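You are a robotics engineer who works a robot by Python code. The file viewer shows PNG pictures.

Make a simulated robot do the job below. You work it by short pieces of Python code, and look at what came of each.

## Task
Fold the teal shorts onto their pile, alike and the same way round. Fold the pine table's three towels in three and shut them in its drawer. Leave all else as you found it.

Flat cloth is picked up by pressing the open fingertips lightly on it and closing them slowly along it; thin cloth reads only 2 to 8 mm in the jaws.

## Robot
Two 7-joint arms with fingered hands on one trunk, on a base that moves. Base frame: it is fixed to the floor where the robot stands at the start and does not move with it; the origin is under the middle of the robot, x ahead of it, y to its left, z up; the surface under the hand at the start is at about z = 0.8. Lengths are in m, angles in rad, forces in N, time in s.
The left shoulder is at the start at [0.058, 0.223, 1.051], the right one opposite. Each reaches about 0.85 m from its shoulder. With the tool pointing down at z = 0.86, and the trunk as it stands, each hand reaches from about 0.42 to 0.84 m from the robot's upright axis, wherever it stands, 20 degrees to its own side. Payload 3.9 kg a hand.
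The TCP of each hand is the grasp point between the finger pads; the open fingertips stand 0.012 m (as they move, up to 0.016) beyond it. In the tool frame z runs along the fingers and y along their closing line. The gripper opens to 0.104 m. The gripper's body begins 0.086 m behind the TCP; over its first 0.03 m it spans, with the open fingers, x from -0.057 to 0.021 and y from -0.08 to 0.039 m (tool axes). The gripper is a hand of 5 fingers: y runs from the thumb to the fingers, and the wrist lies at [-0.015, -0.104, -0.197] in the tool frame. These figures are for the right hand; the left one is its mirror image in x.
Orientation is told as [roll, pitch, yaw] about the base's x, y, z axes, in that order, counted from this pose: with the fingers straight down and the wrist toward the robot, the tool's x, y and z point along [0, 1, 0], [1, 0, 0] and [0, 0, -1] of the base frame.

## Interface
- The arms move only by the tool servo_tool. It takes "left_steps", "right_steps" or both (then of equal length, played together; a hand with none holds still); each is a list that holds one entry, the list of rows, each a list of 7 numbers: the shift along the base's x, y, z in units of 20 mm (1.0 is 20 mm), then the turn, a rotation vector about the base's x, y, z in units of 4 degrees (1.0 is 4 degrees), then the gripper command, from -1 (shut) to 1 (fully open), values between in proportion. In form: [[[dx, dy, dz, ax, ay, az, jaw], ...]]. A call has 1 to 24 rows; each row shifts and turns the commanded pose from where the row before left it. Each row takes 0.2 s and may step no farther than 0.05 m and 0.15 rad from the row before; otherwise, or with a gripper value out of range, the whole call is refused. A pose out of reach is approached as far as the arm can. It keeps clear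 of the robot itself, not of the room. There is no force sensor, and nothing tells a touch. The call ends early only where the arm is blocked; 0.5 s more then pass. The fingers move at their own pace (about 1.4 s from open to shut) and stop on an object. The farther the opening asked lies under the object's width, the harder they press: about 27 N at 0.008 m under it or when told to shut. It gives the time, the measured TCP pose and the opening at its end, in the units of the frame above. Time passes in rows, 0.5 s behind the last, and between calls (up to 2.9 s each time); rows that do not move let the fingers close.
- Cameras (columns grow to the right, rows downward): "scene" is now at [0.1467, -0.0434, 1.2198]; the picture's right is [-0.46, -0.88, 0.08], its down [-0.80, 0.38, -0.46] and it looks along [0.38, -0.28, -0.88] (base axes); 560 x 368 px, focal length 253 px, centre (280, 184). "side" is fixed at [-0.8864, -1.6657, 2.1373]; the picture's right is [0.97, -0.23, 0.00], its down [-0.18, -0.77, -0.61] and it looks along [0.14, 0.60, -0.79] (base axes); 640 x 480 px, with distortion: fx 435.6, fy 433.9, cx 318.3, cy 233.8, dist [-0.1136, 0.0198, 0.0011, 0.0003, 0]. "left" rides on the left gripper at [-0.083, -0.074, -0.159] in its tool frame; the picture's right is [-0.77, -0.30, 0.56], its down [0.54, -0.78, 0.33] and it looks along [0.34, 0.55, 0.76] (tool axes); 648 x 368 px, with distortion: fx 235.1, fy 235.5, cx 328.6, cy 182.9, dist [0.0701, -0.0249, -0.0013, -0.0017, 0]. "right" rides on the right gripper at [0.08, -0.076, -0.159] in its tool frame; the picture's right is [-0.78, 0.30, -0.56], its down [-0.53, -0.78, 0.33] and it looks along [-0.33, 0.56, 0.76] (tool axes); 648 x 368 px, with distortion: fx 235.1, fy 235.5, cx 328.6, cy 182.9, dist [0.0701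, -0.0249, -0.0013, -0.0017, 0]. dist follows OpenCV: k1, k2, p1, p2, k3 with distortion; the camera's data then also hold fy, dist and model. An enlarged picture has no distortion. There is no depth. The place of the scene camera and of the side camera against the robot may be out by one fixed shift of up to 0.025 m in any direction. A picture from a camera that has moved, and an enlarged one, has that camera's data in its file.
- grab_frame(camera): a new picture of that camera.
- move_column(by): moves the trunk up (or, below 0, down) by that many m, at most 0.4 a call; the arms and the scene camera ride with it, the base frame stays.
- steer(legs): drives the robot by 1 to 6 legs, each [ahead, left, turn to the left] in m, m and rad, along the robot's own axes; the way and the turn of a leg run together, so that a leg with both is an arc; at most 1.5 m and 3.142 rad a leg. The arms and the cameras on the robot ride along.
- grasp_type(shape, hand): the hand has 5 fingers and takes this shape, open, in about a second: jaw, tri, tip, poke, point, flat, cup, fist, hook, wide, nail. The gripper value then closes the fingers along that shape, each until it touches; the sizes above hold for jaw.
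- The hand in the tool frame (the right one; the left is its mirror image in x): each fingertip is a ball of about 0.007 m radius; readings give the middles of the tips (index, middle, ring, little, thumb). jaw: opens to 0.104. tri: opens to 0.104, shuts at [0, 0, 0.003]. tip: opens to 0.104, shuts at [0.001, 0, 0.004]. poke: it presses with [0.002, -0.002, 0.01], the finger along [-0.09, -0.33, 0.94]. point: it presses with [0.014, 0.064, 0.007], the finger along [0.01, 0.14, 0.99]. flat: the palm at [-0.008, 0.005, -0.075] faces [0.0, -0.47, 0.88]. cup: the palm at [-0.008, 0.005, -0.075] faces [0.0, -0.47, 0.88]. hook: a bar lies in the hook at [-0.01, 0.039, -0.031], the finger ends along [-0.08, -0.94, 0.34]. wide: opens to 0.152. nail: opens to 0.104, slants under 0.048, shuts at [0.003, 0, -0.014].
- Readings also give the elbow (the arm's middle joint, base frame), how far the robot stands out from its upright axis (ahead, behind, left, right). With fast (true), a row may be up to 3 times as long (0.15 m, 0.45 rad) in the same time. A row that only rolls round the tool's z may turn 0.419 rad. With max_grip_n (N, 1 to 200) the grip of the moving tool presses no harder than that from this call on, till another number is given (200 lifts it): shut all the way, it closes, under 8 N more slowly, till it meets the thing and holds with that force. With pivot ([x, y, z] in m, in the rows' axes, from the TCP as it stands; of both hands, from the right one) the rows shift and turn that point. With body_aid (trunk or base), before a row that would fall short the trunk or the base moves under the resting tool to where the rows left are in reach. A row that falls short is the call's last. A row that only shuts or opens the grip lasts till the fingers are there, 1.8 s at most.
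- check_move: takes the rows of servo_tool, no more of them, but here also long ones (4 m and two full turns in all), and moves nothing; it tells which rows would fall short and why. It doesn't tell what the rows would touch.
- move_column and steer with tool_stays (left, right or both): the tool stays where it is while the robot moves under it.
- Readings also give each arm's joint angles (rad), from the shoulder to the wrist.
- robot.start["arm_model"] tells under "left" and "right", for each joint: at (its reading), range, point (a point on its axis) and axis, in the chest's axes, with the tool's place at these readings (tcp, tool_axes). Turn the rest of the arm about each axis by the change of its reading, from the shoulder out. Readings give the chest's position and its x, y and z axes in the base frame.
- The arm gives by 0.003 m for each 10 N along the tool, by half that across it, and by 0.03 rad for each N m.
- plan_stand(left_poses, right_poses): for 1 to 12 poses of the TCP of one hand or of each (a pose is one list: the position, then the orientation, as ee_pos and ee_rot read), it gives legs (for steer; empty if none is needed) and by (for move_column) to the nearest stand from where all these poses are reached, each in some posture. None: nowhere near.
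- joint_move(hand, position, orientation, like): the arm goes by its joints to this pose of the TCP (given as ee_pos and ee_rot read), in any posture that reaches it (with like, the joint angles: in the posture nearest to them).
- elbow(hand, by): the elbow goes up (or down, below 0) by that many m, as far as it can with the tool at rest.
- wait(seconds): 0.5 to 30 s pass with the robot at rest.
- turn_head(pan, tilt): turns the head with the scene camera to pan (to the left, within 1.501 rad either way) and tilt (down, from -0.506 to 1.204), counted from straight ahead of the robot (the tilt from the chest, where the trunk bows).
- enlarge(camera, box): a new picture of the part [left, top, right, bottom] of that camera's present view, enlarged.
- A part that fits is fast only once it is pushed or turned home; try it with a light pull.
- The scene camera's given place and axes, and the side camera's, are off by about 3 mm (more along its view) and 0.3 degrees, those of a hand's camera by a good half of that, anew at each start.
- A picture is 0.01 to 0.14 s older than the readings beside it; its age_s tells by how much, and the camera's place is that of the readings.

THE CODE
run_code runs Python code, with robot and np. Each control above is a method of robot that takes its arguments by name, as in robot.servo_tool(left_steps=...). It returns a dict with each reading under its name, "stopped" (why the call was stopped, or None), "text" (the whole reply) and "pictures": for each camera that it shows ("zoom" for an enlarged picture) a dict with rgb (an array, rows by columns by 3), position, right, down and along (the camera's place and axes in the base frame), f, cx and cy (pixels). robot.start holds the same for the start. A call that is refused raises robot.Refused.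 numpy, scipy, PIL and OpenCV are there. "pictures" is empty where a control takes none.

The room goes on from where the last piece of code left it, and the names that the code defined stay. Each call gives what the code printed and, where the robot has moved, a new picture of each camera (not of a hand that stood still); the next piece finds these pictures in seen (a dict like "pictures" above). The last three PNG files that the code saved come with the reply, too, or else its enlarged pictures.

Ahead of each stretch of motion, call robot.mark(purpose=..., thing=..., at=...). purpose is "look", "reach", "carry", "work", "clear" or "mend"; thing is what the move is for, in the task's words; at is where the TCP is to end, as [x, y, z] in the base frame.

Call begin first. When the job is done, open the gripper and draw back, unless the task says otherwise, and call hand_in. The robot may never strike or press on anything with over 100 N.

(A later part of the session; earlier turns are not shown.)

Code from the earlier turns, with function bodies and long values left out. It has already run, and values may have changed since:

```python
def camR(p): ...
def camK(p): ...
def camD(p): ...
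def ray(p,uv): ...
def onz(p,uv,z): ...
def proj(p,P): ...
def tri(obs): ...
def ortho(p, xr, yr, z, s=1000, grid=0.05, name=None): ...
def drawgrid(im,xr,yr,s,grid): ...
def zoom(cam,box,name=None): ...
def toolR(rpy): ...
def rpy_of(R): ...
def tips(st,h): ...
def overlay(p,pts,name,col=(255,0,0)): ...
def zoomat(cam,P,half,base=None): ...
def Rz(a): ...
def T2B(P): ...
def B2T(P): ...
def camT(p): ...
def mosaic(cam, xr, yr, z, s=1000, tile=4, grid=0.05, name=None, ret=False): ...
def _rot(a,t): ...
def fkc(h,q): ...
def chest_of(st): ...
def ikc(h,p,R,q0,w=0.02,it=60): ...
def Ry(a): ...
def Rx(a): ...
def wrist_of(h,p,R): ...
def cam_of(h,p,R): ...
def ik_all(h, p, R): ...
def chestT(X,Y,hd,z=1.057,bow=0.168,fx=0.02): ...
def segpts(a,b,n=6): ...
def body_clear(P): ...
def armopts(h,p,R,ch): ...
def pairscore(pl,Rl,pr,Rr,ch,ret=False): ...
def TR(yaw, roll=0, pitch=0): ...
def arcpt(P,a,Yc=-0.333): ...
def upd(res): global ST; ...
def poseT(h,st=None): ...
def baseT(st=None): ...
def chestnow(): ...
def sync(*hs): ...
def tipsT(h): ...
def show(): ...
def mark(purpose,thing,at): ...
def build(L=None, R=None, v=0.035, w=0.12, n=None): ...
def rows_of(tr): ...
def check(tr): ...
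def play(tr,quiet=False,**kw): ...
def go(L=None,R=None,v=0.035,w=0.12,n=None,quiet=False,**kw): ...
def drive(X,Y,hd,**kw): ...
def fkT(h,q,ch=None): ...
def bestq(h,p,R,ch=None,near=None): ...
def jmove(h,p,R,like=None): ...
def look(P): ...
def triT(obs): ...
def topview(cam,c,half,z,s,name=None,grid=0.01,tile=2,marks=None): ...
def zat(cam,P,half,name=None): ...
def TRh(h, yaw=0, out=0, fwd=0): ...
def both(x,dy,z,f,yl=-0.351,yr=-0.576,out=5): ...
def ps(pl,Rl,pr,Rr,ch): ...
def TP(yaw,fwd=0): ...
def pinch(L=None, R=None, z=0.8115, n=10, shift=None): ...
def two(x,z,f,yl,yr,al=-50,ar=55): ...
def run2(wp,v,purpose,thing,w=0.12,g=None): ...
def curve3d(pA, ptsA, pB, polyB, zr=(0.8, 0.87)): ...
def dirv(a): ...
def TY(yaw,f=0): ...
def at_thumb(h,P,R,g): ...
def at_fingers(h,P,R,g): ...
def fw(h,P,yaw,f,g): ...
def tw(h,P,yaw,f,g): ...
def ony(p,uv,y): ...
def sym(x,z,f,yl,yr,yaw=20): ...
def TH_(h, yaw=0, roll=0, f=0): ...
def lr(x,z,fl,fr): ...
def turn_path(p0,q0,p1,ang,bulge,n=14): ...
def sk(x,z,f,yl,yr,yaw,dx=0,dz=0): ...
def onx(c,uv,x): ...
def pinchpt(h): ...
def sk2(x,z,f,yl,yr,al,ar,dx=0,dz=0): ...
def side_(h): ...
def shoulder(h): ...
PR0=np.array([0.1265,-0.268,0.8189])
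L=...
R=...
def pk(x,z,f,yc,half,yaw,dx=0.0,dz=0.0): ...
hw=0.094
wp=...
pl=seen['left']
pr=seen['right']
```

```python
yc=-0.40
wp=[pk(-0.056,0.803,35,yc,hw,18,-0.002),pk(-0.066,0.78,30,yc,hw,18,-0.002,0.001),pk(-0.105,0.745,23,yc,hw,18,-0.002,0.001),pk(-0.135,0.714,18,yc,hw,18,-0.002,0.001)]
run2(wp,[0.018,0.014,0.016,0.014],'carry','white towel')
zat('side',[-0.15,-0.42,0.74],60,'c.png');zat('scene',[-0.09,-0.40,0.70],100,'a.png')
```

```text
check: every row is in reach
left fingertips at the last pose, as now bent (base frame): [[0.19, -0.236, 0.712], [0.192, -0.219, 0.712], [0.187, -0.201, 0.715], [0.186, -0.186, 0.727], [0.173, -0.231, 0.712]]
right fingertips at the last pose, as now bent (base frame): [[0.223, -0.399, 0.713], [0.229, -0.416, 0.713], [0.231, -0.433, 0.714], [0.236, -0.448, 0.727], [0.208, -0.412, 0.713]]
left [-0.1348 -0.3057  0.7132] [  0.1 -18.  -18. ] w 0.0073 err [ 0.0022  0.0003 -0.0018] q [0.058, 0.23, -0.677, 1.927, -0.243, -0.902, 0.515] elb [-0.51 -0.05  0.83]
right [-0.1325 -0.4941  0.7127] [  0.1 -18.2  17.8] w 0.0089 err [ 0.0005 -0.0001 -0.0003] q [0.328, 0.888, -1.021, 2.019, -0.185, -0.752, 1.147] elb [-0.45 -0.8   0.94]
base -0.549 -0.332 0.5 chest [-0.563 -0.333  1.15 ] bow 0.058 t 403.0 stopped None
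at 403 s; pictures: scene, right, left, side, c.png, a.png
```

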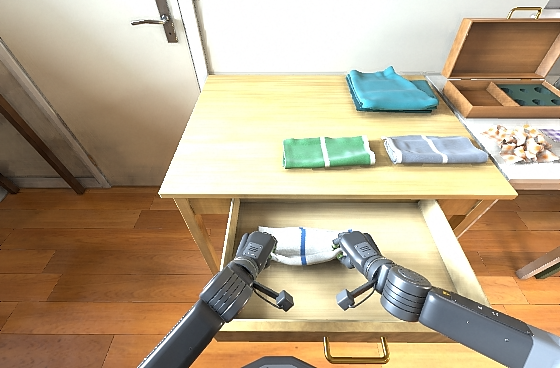

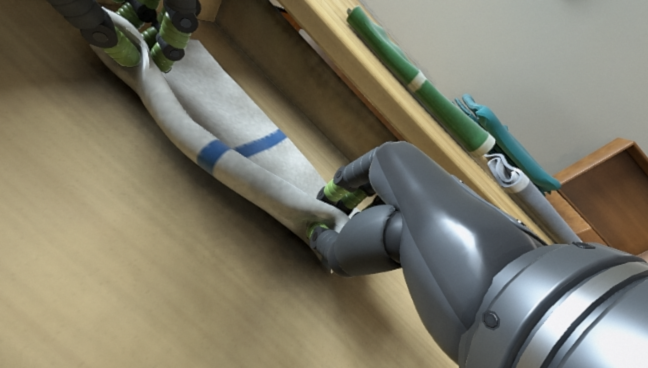

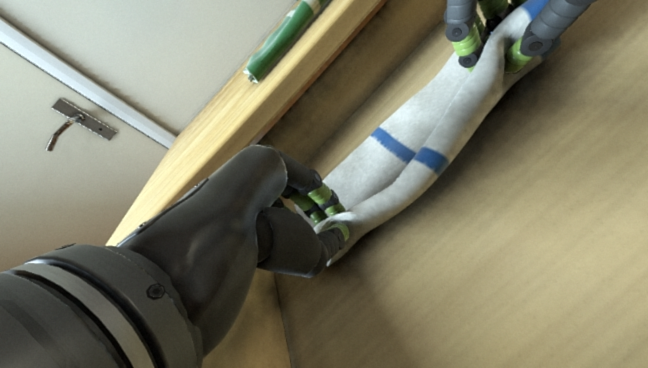

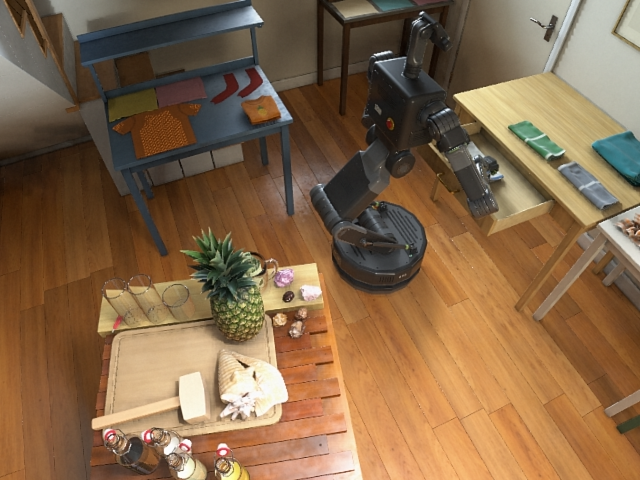

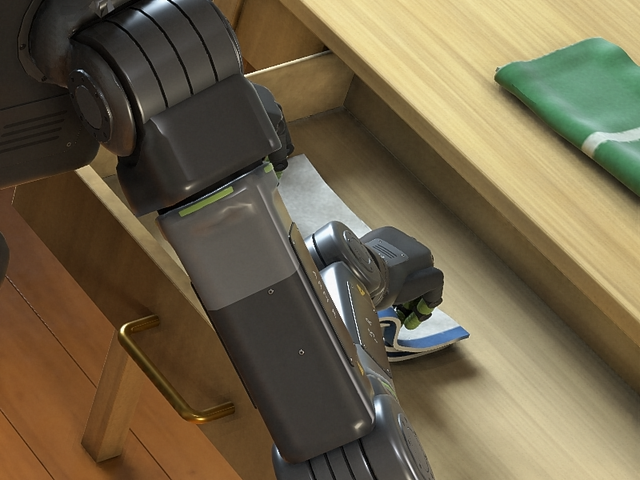

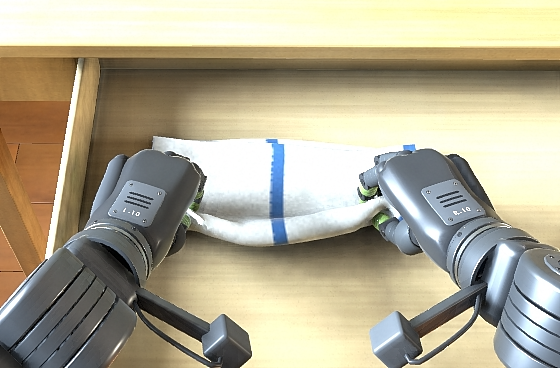

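```python
wp=[pk(-0.137,0.70,19,yc,hw,18,-0.002,0.001),pk(-0.12,0.6965,20,yc,hw,18,-0.002,0.001),pk(-0.06,0.6965,22,yc,hw,18,-0.002,0.001)]
run2(wp,[0.009,0.009,0.012],'carry','white towel')
zat('side',[-0.03,-0.45,0.70],40,'c.png');zat('scene',[-0.03,-0.40,0.70],90,'a.png')
```

```text
check: every row is in reach
left fingertips at the last pose, as now bent (base frame): [[0.264, -0.223, 0.697], [0.264, -0.206, 0.696], [0.26, -0.188, 0.697], [0.259, -0.173, 0.709], [0.247, -0.217, 0.693]]
right fingertips at the last pose, as now bent (base frame): [[0.297, -0.386, 0.696], [0.303, -0.403, 0.696], [0.305, -0.42, 0.697], [0.309, -0.435, 0.709], [0.282, -0.398, 0.694]]
left [-0.0596 -0.3056  0.6952] [  0.  -21.9 -18.1] w 0.0072 err [ 0.0024  0.0004 -0.0023] q [0.206, 0.187, -0.646, 1.658, -0.201, -0.709, 0.518] elb [-0.46 -0.06  0.83]
right [-0.0571 -0.4942  0.6954] [  0.3 -22.1  17.9] w 0.009 err [ 0.0009 -0.0002 -0.0001] q [0.442, 0.77, -1.021, 1.745, -0.183, -0.576, 1.136] elb [-0.42 -0.77  0.92]
base -0.549 -0.332 0.5 chest [-0.563 -0.333  1.151] bow 0.058 t 406.0 stopped None
at 406 s; pictures: scene, right, left, side, c.png, a.png
```

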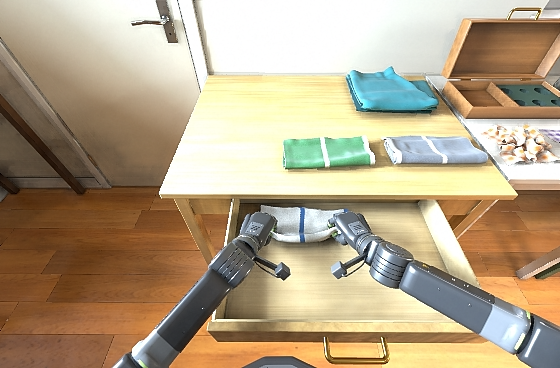

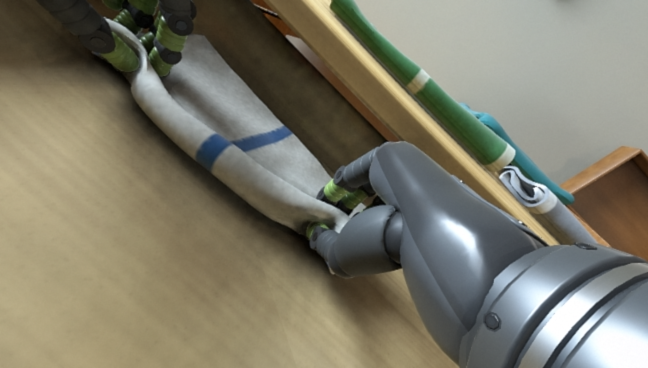

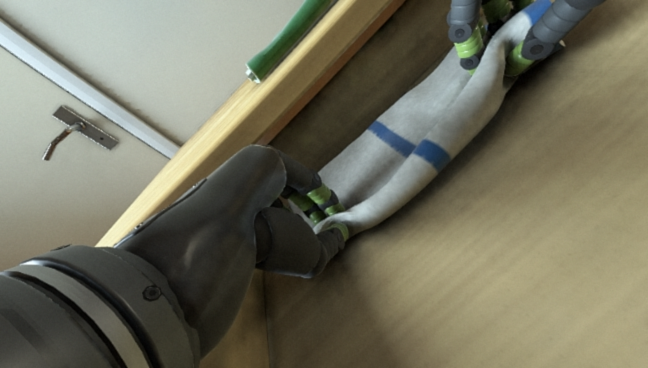

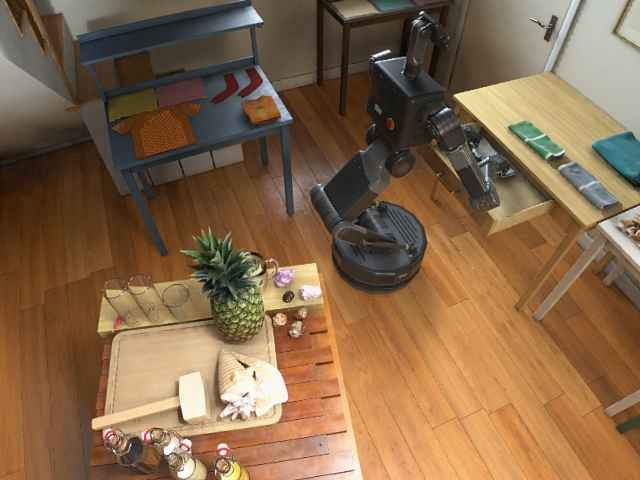

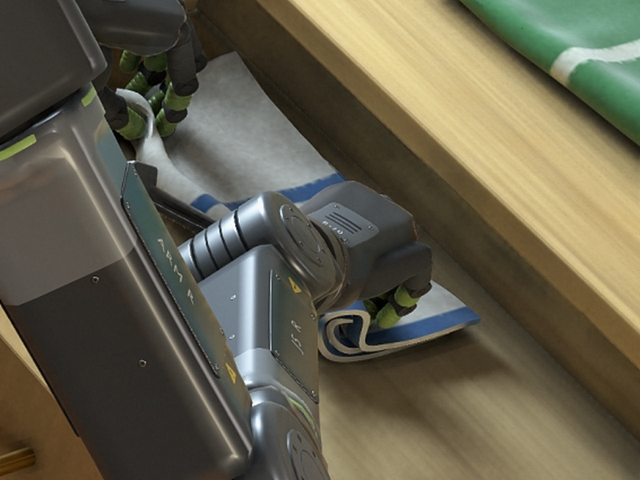

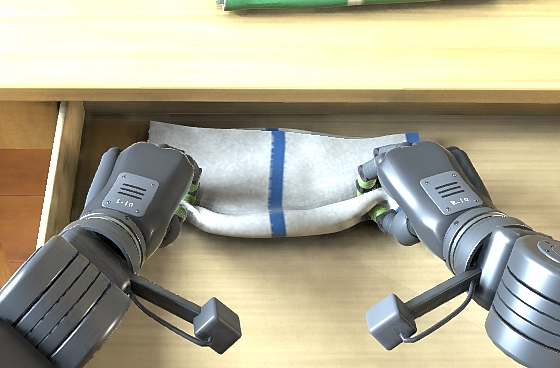

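```python
a=zat('scene',[-0.03,-0.40,0.70],90);c=camT(a)
for uv in [(150,122),(275,129),(417,133),(278,237)]: print(uv,[onz(c,uv,z).round(3) for z in (0.682,0.695)])
print(triT([(seen['right'],(280,128)),(seen['left'],(373,125))]))
```

```text
(150, 122) [array([ 0.059, -0.27 ,  0.682]), array([ 0.049, -0.271,  0.695])]
(275, 129) [array([ 0.05 , -0.4  ,  0.682]), array([ 0.04 , -0.399,  0.695])]
(417, 133) [array([ 0.045, -0.547,  0.682]), array([ 0.035, -0.543,  0.695])]
(278, 237) [array([-0.075, -0.396,  0.682]), array([-0.082, -0.395,  0.695])]
(array([ 0.0088, -0.4003,  0.7031]), [array([ 1.3, -1.5]), array([1.4, 1.3])])
at 406 s; pictures: 1021_zoom.png
```

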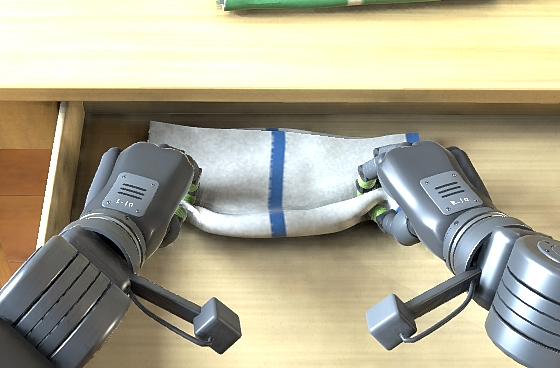

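```python
wp=[pk(-0.074,0.699,21,yc,hw+0.004,18,-0.002,0.001),pk(-0.095,0.713,20,yc,hw+0.008,18,-0.002),pk(-0.112,0.76,20,yc-0.005,hw+0.008,18),pk(-0.085,0.85,20,-0.44,hw,19),pk(0.03,0.90,17,-0.48,0.09,20)]
run2(wp,[0.004,0.009,0.02,0.032,0.035],'clear','white towel',g=[0.036,0.045,0.047,0.047,0.047])
mosaic('scene',(-0.2,0.1),(-0.62,-0.18),0.688,s=1800,tile=3,name='a.png');zat('side',[-0.03,-0.42,0.69],36,'c.png');mosaic('left',(-0.16,0.04),(-0.62,-0.18),0.69,s=1800,tile=2,name='b.png')
```

```text
check: every row is in reach
left fingertips at the last pose, as now bent (base frame): [[0.37, -0.29, 0.897], [0.371, -0.273, 0.898], [0.367, -0.255, 0.899], [0.367, -0.24, 0.912], [0.352, -0.284, 0.896]]
right fingertips at the last pose, as now bent (base frame): [[0.396, -0.445, 0.899], [0.403, -0.461, 0.9], [0.406, -0.479, 0.901], [0.411, -0.493, 0.914], [0.382, -0.458, 0.899]]
left [ 0.0322 -0.39    0.897 ] [  0.2 -16.9 -19.9] w 0.0457 err [ 0.0022  0.     -0.003 ] q [0.841, 0.04, -0.792, 1.573, 0.141, -1.255, 0.538] elb [-0.28 -0.11  0.93]
right [ 0.0306 -0.5699  0.8995] [ -0.  -16.7  20.1] w 0.0456 err [ 0.0006  0.0001 -0.0005] q [1.014, 0.99, -1.037, 1.787, 0.843, -0.778, 0.517] elb [-0.35 -0.82  1.04]
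base -0.549 -0.332 0.5 chest [-0.562 -0.334  1.151] bow 0.059 t 410.1 stopped None
at 410 s; pictures: scene, right, left, side, a.png, c.png, b.png
```

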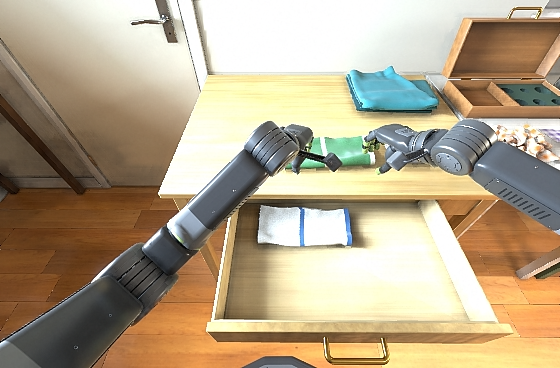

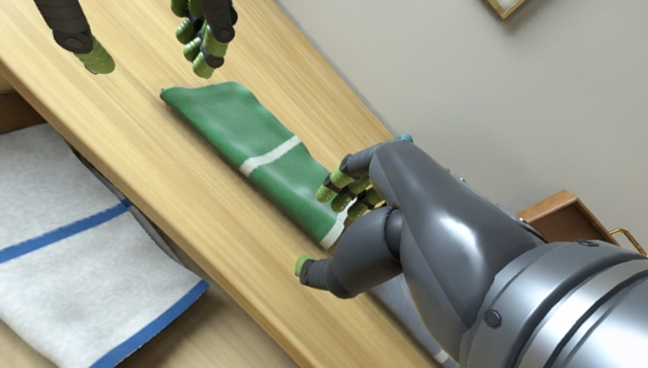

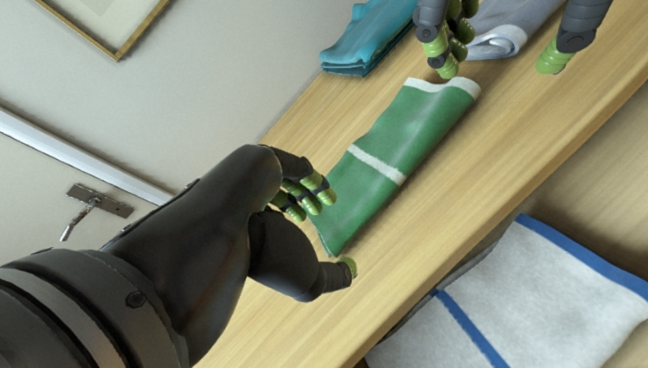

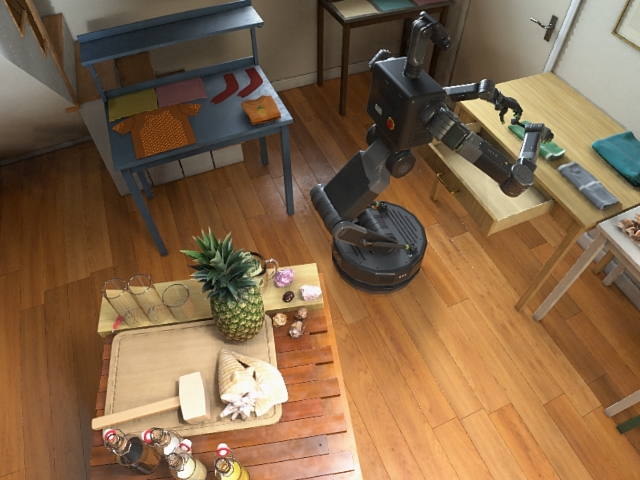

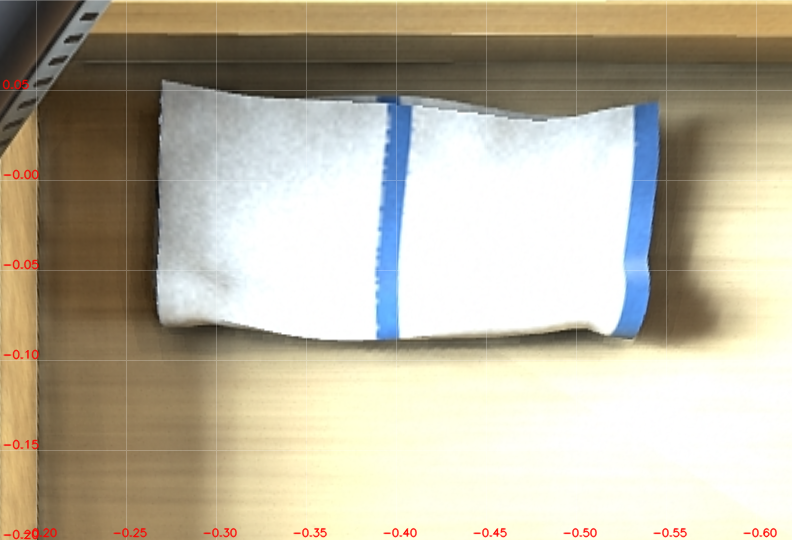

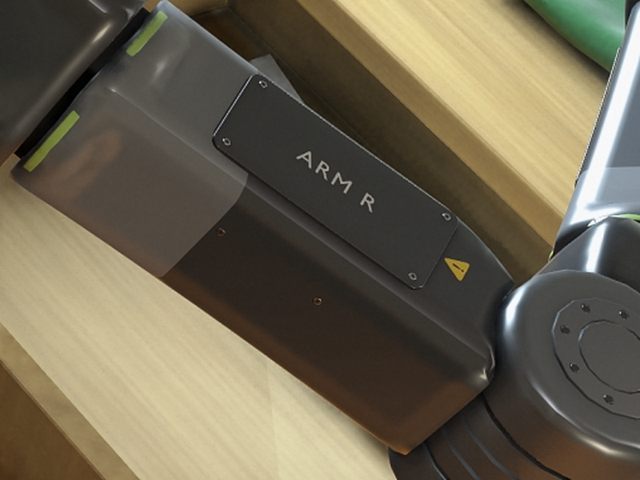

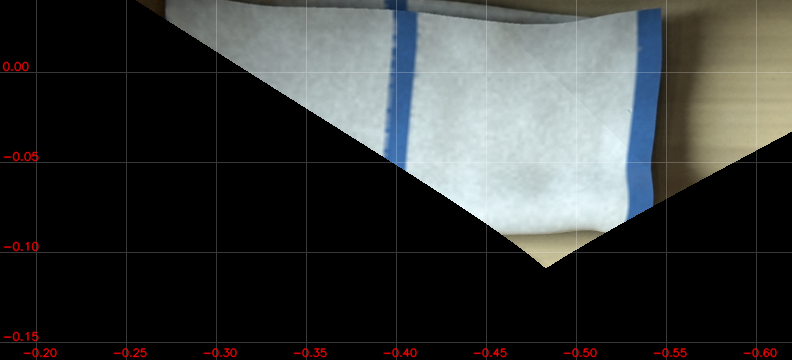

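```python
PL0=np.array([0.1045,-0.396,0.8205]);PR0=np.array([0.1195,-0.573,0.8189])
L=[([0.09,-0.395,0.868],TY(-20,15),0.047),(PL0+[0,0,0.02],TY(-20,15),0.047),(PL0,TY(-20,15),0.047)]
R=[([0.103,-0.573,0.872],TY(20,15),0.049),(PR0+[0,0,0.022],TY(20,15),0.049),(PR0,TY(20,15),0.049)]
tr=build(L=L,R=R,v=[0.025,0.016,0.008]);c=check(tr)
if 'fall short' not in c['text']:
    mark('reach','green towel',PR0);play(tr);print(tipsT('left'),tipsT('right'))
    zat('right',PL0,75,'a.png');zat('left',PR0,75,'b.png')
```

```text
check: every row is in reach
left fingertips at the last pose, as now bent (base frame): [[0.46, -0.285, 0.822], [0.462, -0.268, 0.822], [0.465, -0.252, 0.825], [0.466, -0.237, 0.838], [0.402, -0.268, 0.807]]
right fingertips at the last pose, as now bent (base frame): [[0.497, -0.426, 0.822], [0.506, -0.44, 0.822], [0.514, -0.455, 0.827], [0.521, -0.468, 0.839], [0.449, -0.461, 0.808]]
left [ 0.1072 -0.3958  0.8199] [  0.  -15.1 -20. ] w 0.0459 err [ 0.0027  0.0002 -0.0006] q [0.986, -0.01, -0.929, 1.054, 0.26, -0.88, 0.562] elb [-0.26 -0.13  0.96]
right [ 0.1208 -0.5735  0.8212] [  0.2 -15.1  20. ] w 0.0484 err [ 0.0013 -0.0005  0.0023] q [1.072, 0.717, -1.129, 1.241, 1.016, -0.585, 0.192] elb [-0.3  -0.75  1.02]
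base -0.549 -0.332 0.5 chest [-0.562 -0.334  1.151] bow 0.059 t 412.2 stopped None
[[ 0.1344 -0.412   0.8243]
 [ 0.1397 -0.3961  0.8239]
 [ 0.145  -0.3794  0.8276]
 [ 0.1492 -0.3659  0.8401]
 [ 0.0808 -0.3846  0.8086]] [[ 0.1483 -0.5574  0.8257]
 [ 0.1535 -0.5734  0.8254]
 [ 0.1597 -0.5897  0.8296]
 [ 0.162  -0.6034  0.8416]
 [ 0.0929 -0.5843  0.8107]]
at 412 s; pictures: scene, right, left, side, a.png, b.png
```

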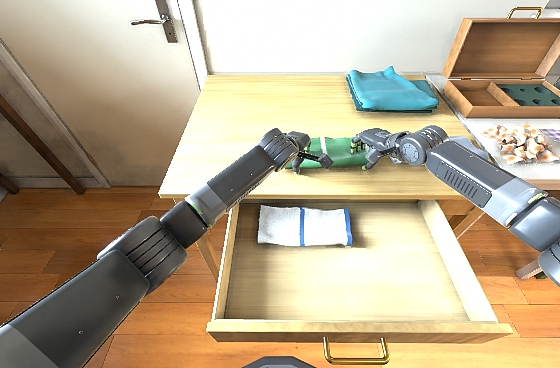

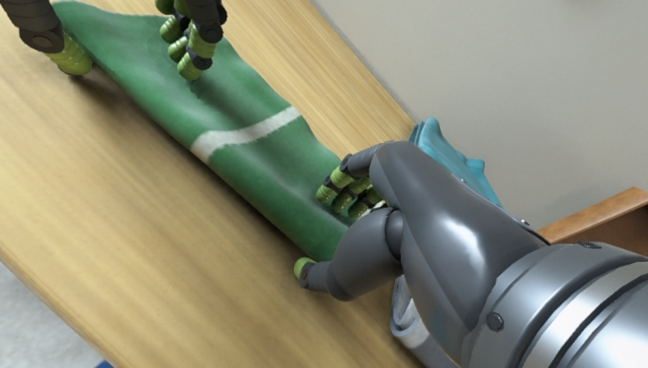

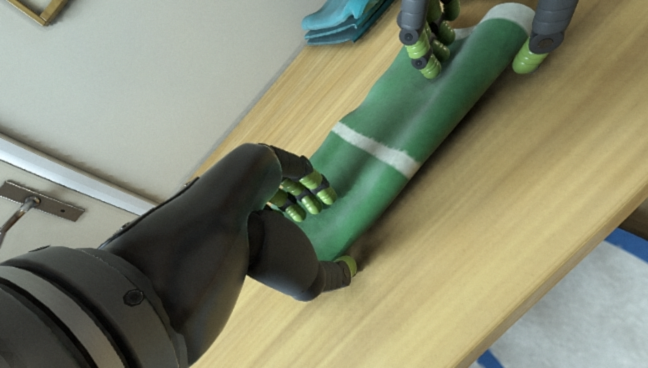

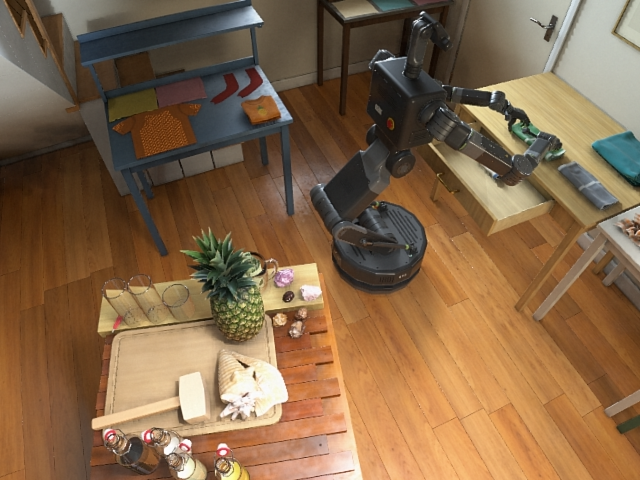

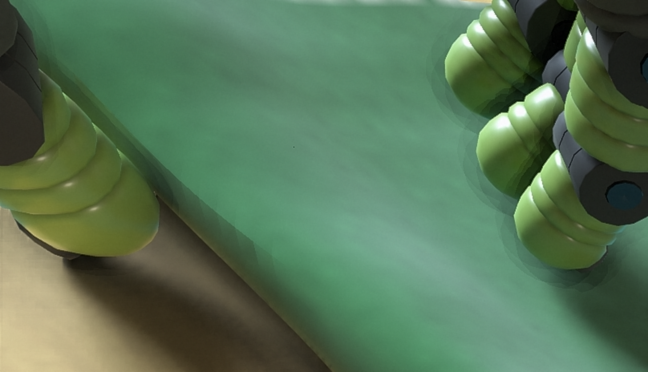

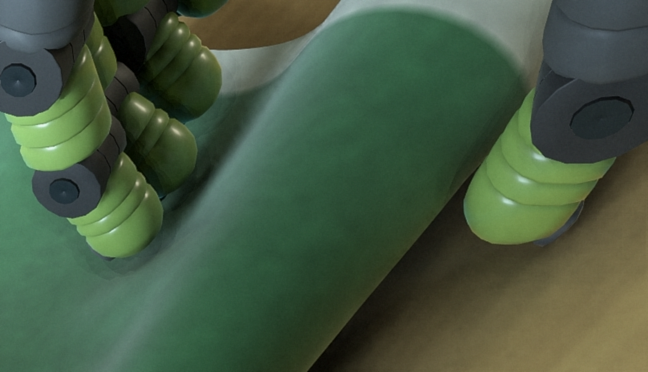

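```python
def closeup(PL0,PR0,yaw,dzl=0.0,dzr=0.0):
    out={}
    for h,P0,s,ds,dz in (('L',PL0,-1,(0.0025,0.0085,0.0135),dzl),('R',PR0,1,(0.001,0.0045,0.0075),dzr)):
        d=np.array([np.cos(np.radians(yaw)),s*np.sin(np.radians(yaw)),0]);xy=np.r_[P0[:2],0]
        out[h]=[(xy+d*ds[0]+[0,0,0.8163+dz],TY(s*yaw,13),0.041),(xy+d*ds[1]+[0,0,0.8187+dz],TY(s*yaw,15),0.0245),(xy+d*ds[2]+[0,0,0.8202+dz],TY(s*yaw,22),0.0),(xy+d*ds[2]+[0,0,0.8203+dz],TY(s*yaw,22),0.0)]
    go(**out,v=[0.002,0.002,0.0012,0.00004]);print(tipsT('left'),tipsT('right'))
closeup(PL0,PR0,20,dzl=0.002)
zat('right',poseT('left')[0],80,'a.png');zat('left',poseT('right')[0],80,'b.png');zat('side',PR0+[0.02,-0.02,0],24,'c.png')
```

```text
left [ 0.1199 -0.401   0.8197] [ -0.2 -21.8 -20. ] w 0.0105 err [ 0.0027 -0.0003 -0.0026] q [0.96, 0.002, -0.953, 1.052, 0.148, -0.75, 0.658] elb [-0.26 -0.12  0.96]
right [ 0.1272 -0.5709  0.8197] [ -0.1 -21.6  20.3] w 0.0135 err [ 0.0007 -0.0005 -0.0006] q [1.004, 0.728, -1.087, 1.265, 0.922, -0.454, 0.236] elb [-0.31 -0.76  1.01]
base -0.549 -0.332 0.5 chest [-0.561 -0.334  1.151] bow 0.06 t 415.9 stopped None
[[ 0.1342 -0.4128  0.8209]
 [ 0.1361 -0.3949  0.8213]
 [ 0.1373 -0.3774  0.8234]
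 [ 0.1389 -0.362   0.8342]
 [ 0.1166 -0.4032  0.8179]] [[ 0.1401 -0.5599  0.8215]
 [ 0.1443 -0.5764  0.8209]
 [ 0.1448 -0.5945  0.8218]
 [ 0.1475 -0.6094  0.8346]
 [ 0.1222 -0.5694  0.8196]]
at 416 s; pictures: scene, right, left, side, a.png, b.png, c.png
```

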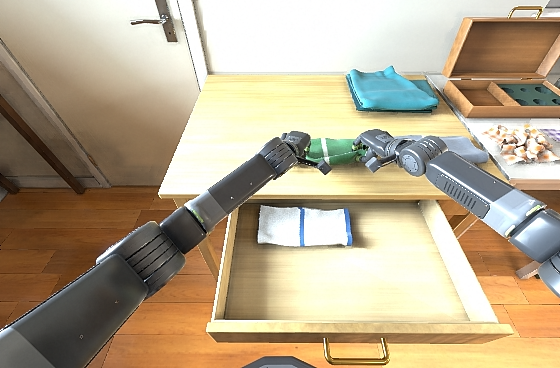

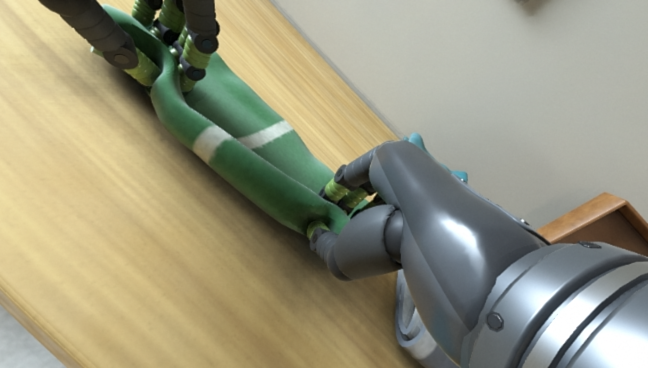

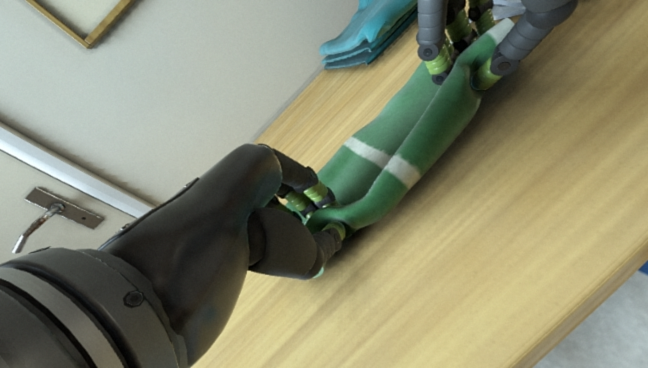

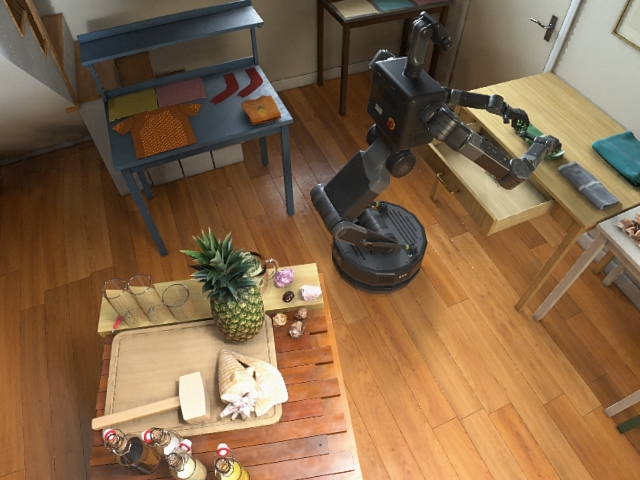

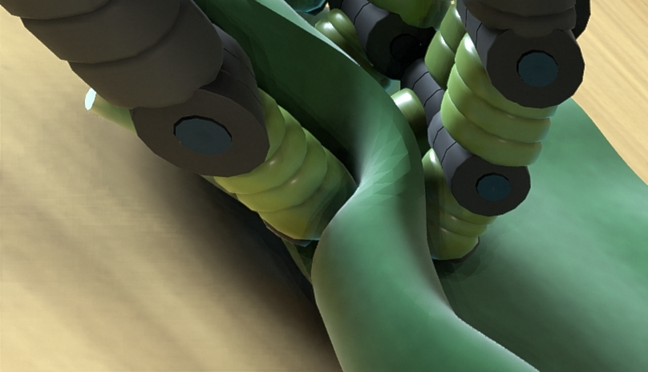

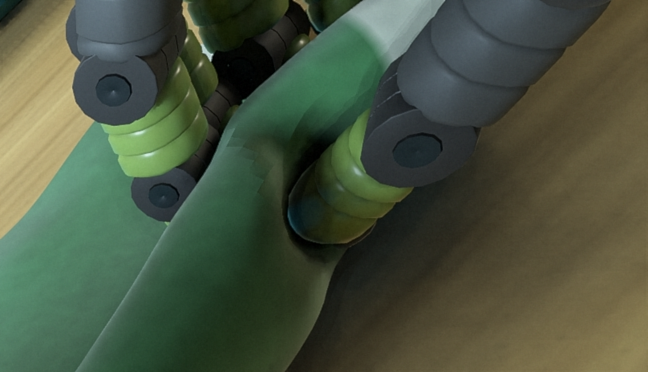

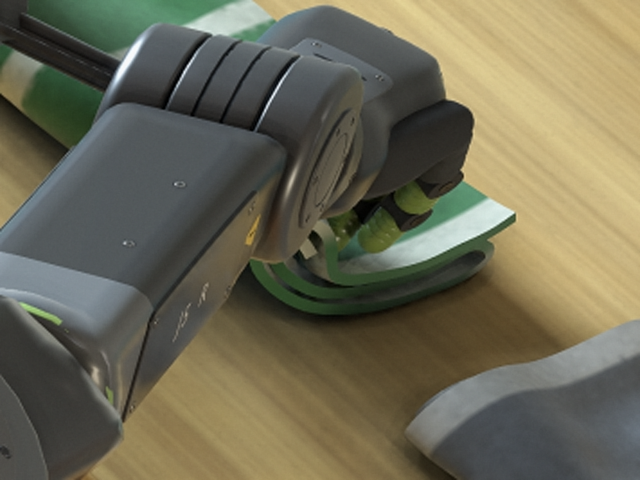

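```python
hw=0.085;yc=-0.352
wp=[pk(0.116,0.847,25,-0.4856,hw,20,-0.005,0.001),pk(0.08,0.895,28,-0.478,hw,20,-0.003,0.001),pk(-0.005,0.915,30,-0.44,hw,20,-0.002,0.001),pk(-0.10,0.875,28,-0.37,hw,20,-0.002,0.001),pk(-0.126,0.815,25,yc,hw,20,-0.002,0.001)]
run2(wp,[0.01,0.018,0.025,0.026,0.018],'carry','green towel')
a=zoom('right',[0,0,420,368],'a.png');b=zoom('left',[228,0,648,368],'b.png')
```

```text
check: every row is in reach
left fingertips at the last pose, as now bent (base frame): [[0.194, -0.197, 0.816], [0.194, -0.18, 0.815], [0.192, -0.162, 0.817], [0.19, -0.147, 0.829], [0.176, -0.19, 0.812]]
right fingertips at the last pose, as now bent (base frame): [[0.221, -0.342, 0.816], [0.229, -0.357, 0.816], [0.232, -0.375, 0.816], [0.237, -0.39, 0.829], [0.206, -0.355, 0.813]]
left [-0.1253 -0.2679  0.8138] [ -0.3 -25.1 -19.8] w 0.0099 err [ 0.0027 -0.0009 -0.0022] q [0.375, 0.621, -0.939, 2.203, -0.148, -1.042, 0.894] elb [-0.43  0.07  0.89]
right [-0.1232 -0.4372  0.8133] [ -0.  -24.8  19.8] w 0.0133 err [ 0.0008 -0.0002 -0.0007] q [0.365, 0.78, -0.913, 2.238, -0.105, -0.967, 0.963] elb [-0.43 -0.77  0.92]
base -0.549 -0.332 0.5 chest [-0.563 -0.333  1.15 ] bow 0.059 t 421.1 stopped None
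at 422 s; pictures: scene, right, left, side, a.png, b.png
```

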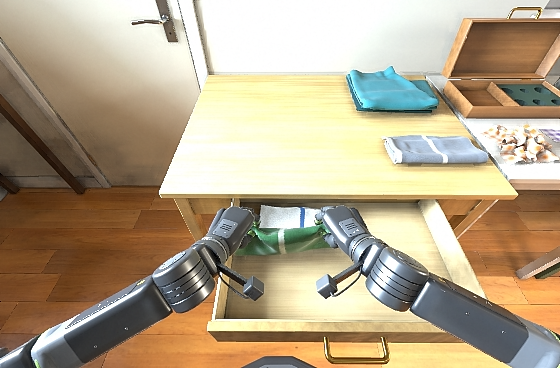

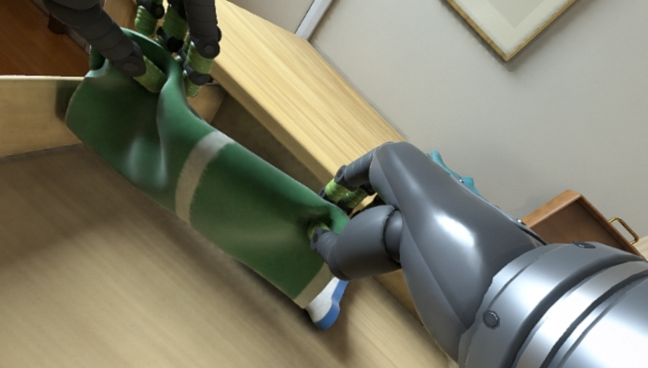

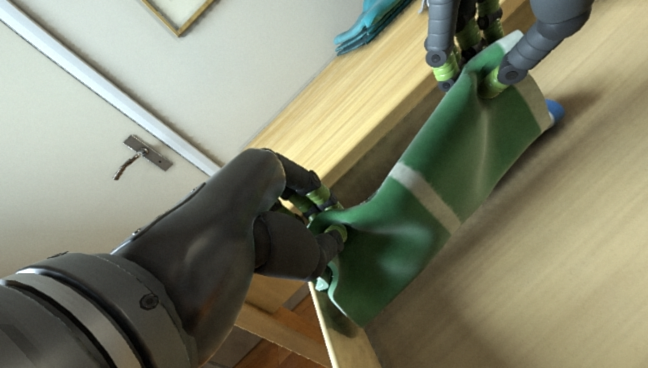

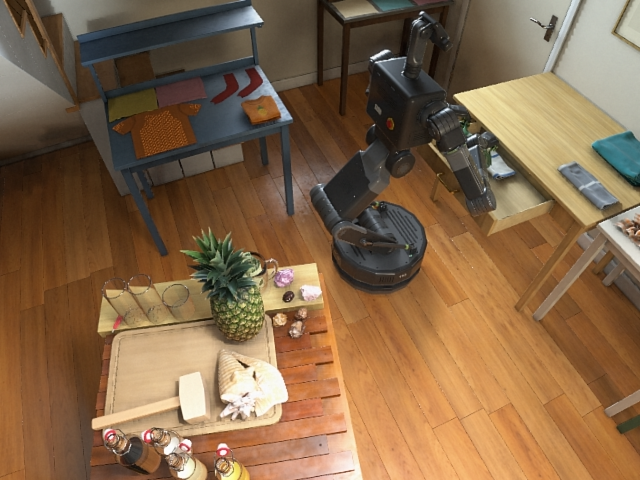

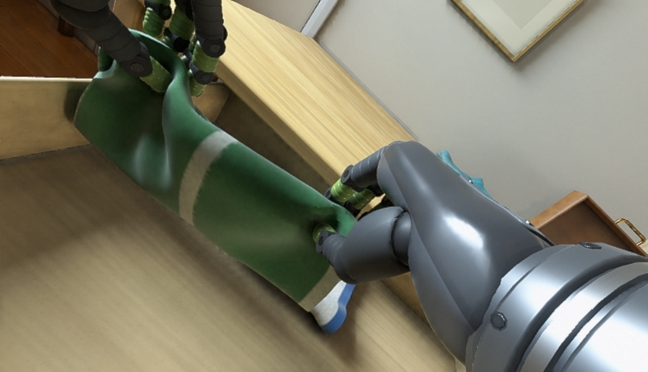

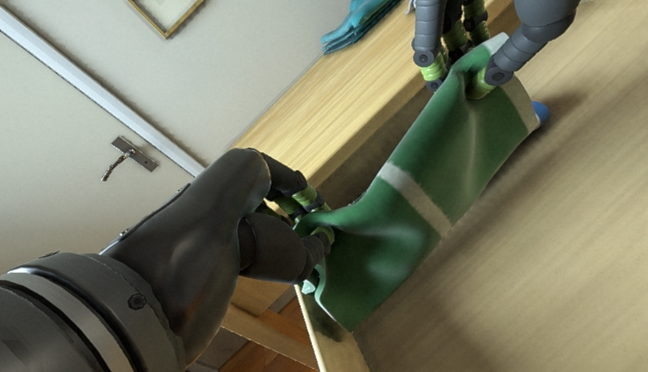

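```python
pl=seen['left'];pr=seen['right']
print('L bottom',triT([(pr,(66,123)),(pl,(362,328))]));print('R bottom',triT([(pr,(305,308)),(pl,(552,124))]));print('stripe',triT([(pr,(182,220)),(pl,(456,228))]))
print('L top',triT([(pr,(92,47)),(pl,(319,286))]))
zat('side',[-0.12,-0.42,0.76],45,'c.png');zat('scene',[-0.12,-0.33,0.76],95,'a.png')
```

```text
L bottom (array([-0.1429, -0.2239,  0.7306]), [array([ 0.3, -0.1]), array([0.1, 0.2])])
R bottom (array([-0.1187, -0.4836,  0.7282]), [array([-0.4,  0.5]), array([-0.6, -0.3])])
stripe (array([-0.1433, -0.3463,  0.7397]), [array([ 1.9, -1.6]), array([1.9, 1.5])])
L top (array([-0.148 , -0.2366,  0.8096]), [array([-3.6,  1.8]), array([-2. , -2.8])])
at 422 s; pictures: c.png, a.png
```

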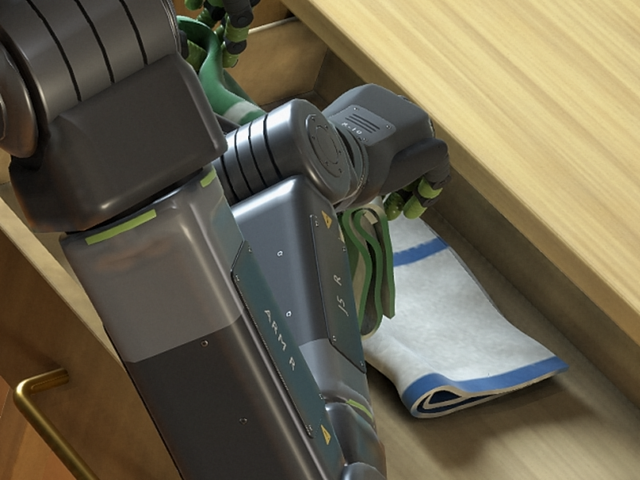

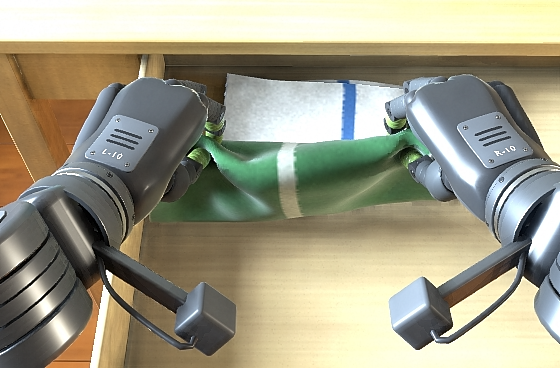

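```python
wp=[pk(-0.136,0.78,21,yc,hw,20,-0.002,0.001),pk(-0.174,0.745,15,yc,hw,20,-0.002,0.001),pk(-0.203,0.715,10,yc,hw,20,-0.002,0.001),pk(-0.208,0.698,9,yc,hw,20,-0.002,0.001)]
run2(wp,[0.014,0.016,0.014,0.008],'carry','green towel')
zat('side',[-0.17,-0.42,0.71],45,'c.png');zat('scene',[-0.16,-0.34,0.70],105,'a.png')
```

```text
check: every row is in reach
left fingertips at the last pose, as now bent (base frame): [[0.113, -0.213, 0.694], [0.113, -0.194, 0.695], [0.111, -0.177, 0.698], [0.112, -0.162, 0.71], [0.095, -0.206, 0.696]]
right fingertips at the last pose, as now bent (base frame): [[0.14, -0.357, 0.695], [0.148, -0.372, 0.695], [0.151, -0.39, 0.697], [0.159, -0.402, 0.71], [0.125, -0.369, 0.697]]
left [-0.2076 -0.2678  0.6984] [ -0.2  -9.1 -20. ] w 0.0089 err [ 0.0024 -0.0008 -0.0006] q [0.229, 0.597, -1.042, 2.096, -0.157, -1.08, 0.901] elb [-0.47  0.06  0.87]
right [-0.2059 -0.4373  0.6977] [ 0.  -9.1 19.8] w 0.0079 err [ 0.0001 -0.0003  0.0007] q [0.22, 0.742, -1.025, 2.133, -0.127, -1.005, 0.963] elb [-0.47 -0.76  0.9 ]
base -0.549 -0.332 0.5 chest [-0.564 -0.333  1.151] bow 0.058 t 424.6 stopped None
at 425 s; pictures: scene, right, left, side, c.png, a.png
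```

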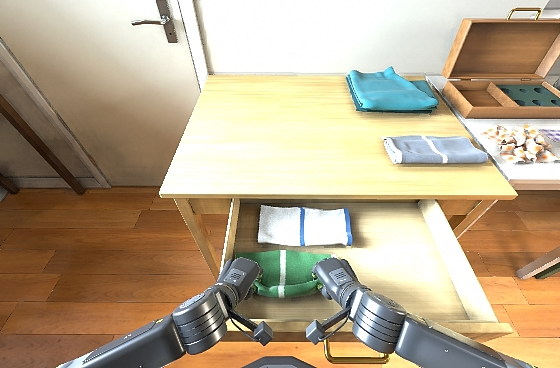

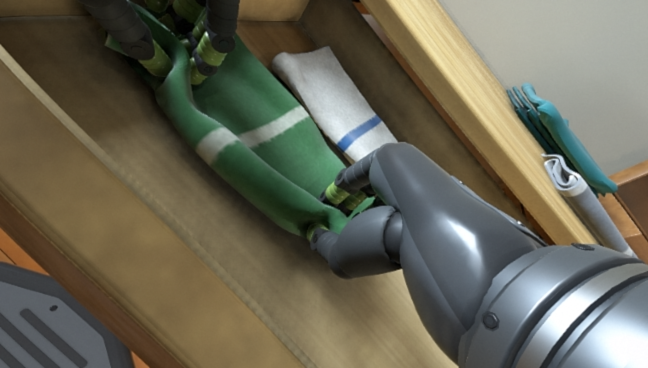

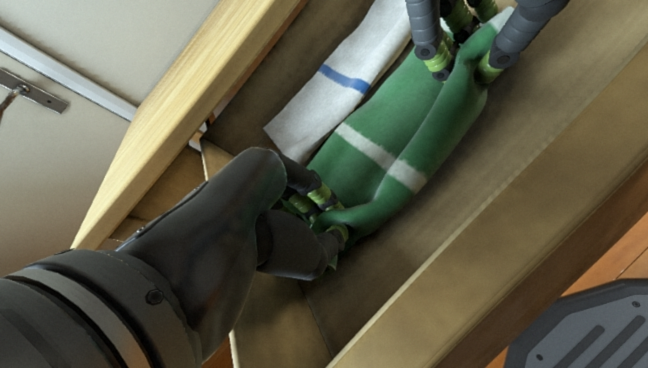

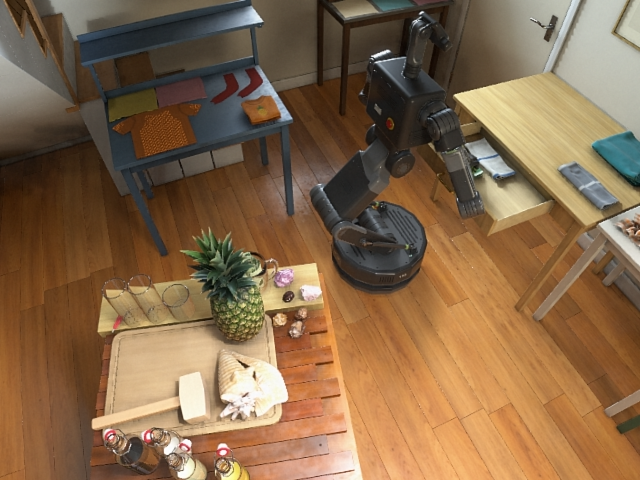

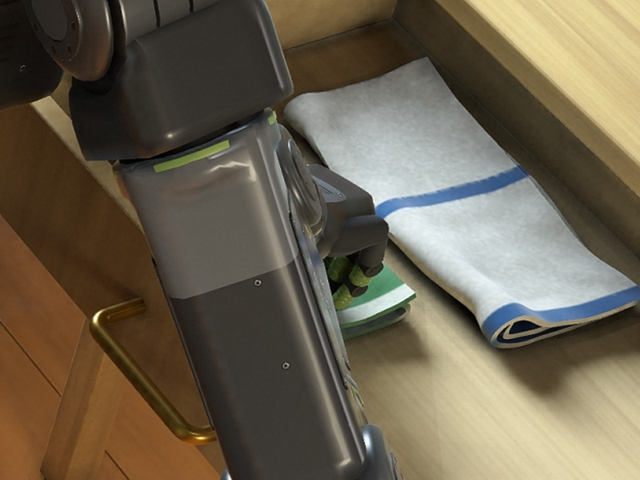

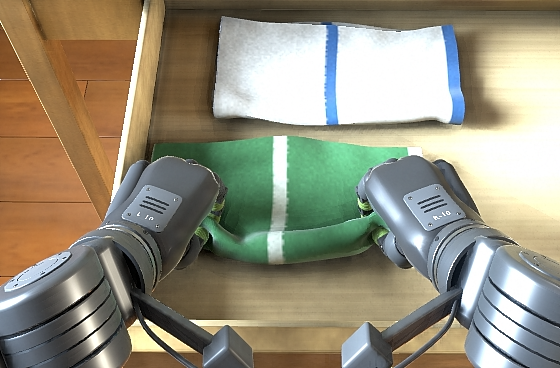

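```python
wp=[pk(-0.221,0.70,8,yc-0.002,hw+0.002,20,-0.002,0.001),pk(-0.231,0.72,7,yc-0.003,hw+0.003,20,-0.002),pk(-0.218,0.785,10,yc-0.006,hw+0.002,20),pk(-0.13,0.865,15,yc-0.03,hw,20),pk(0.0,0.90,16,yc-0.07,hw,20)]
run2(wp,[0.004,0.009,0.02,0.035,0.035],'clear','green towel',g=[0.035,0.043,0.045,0.047,0.047])
mosaic('scene',(-0.32,0.1),(-0.82,-0.16),0.688,s=1400,tile=3,name='a.png');zat('side',[-0.13,-0.40,0.69],48,'c.png')
```

```text
check: every row is in reach
left fingertips at the last pose, as now bent (base frame): [[0.331, -0.244, 0.897], [0.331, -0.226, 0.897], [0.329, -0.208, 0.9], [0.33, -0.193, 0.912], [0.314, -0.237, 0.897]]
right fingertips at the last pose, as now bent (base frame): [[0.355, -0.39, 0.899], [0.362, -0.405, 0.899], [0.365, -0.423, 0.901], [0.37, -0.436, 0.913], [0.34, -0.403, 0.897]]
left [ 0.0022 -0.3372  0.8973] [ -0.  -15.8 -20. ] w 0.0449 err [ 0.0022 -0.0002 -0.0027] q [0.836, 0.246, -0.848, 1.782, 0.264, -1.307, 0.618] elb [-0.29 -0.04  0.93]
right [ 0.0006 -0.5072  0.8996] [  0.1 -15.8  20. ] w 0.0469 err [ 0.0006 -0.0002 -0.0004] q [0.805, 0.805, -0.778, 1.936, 0.648, -1.049, 0.553] elb [-0.35 -0.78  0.98]
base -0.549 -0.332 0.5 chest [-0.562 -0.333  1.151] bow 0.06 t 429.5 stopped None
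at 429 s; pictures: scene, right, left, side, a.png, c.png
```

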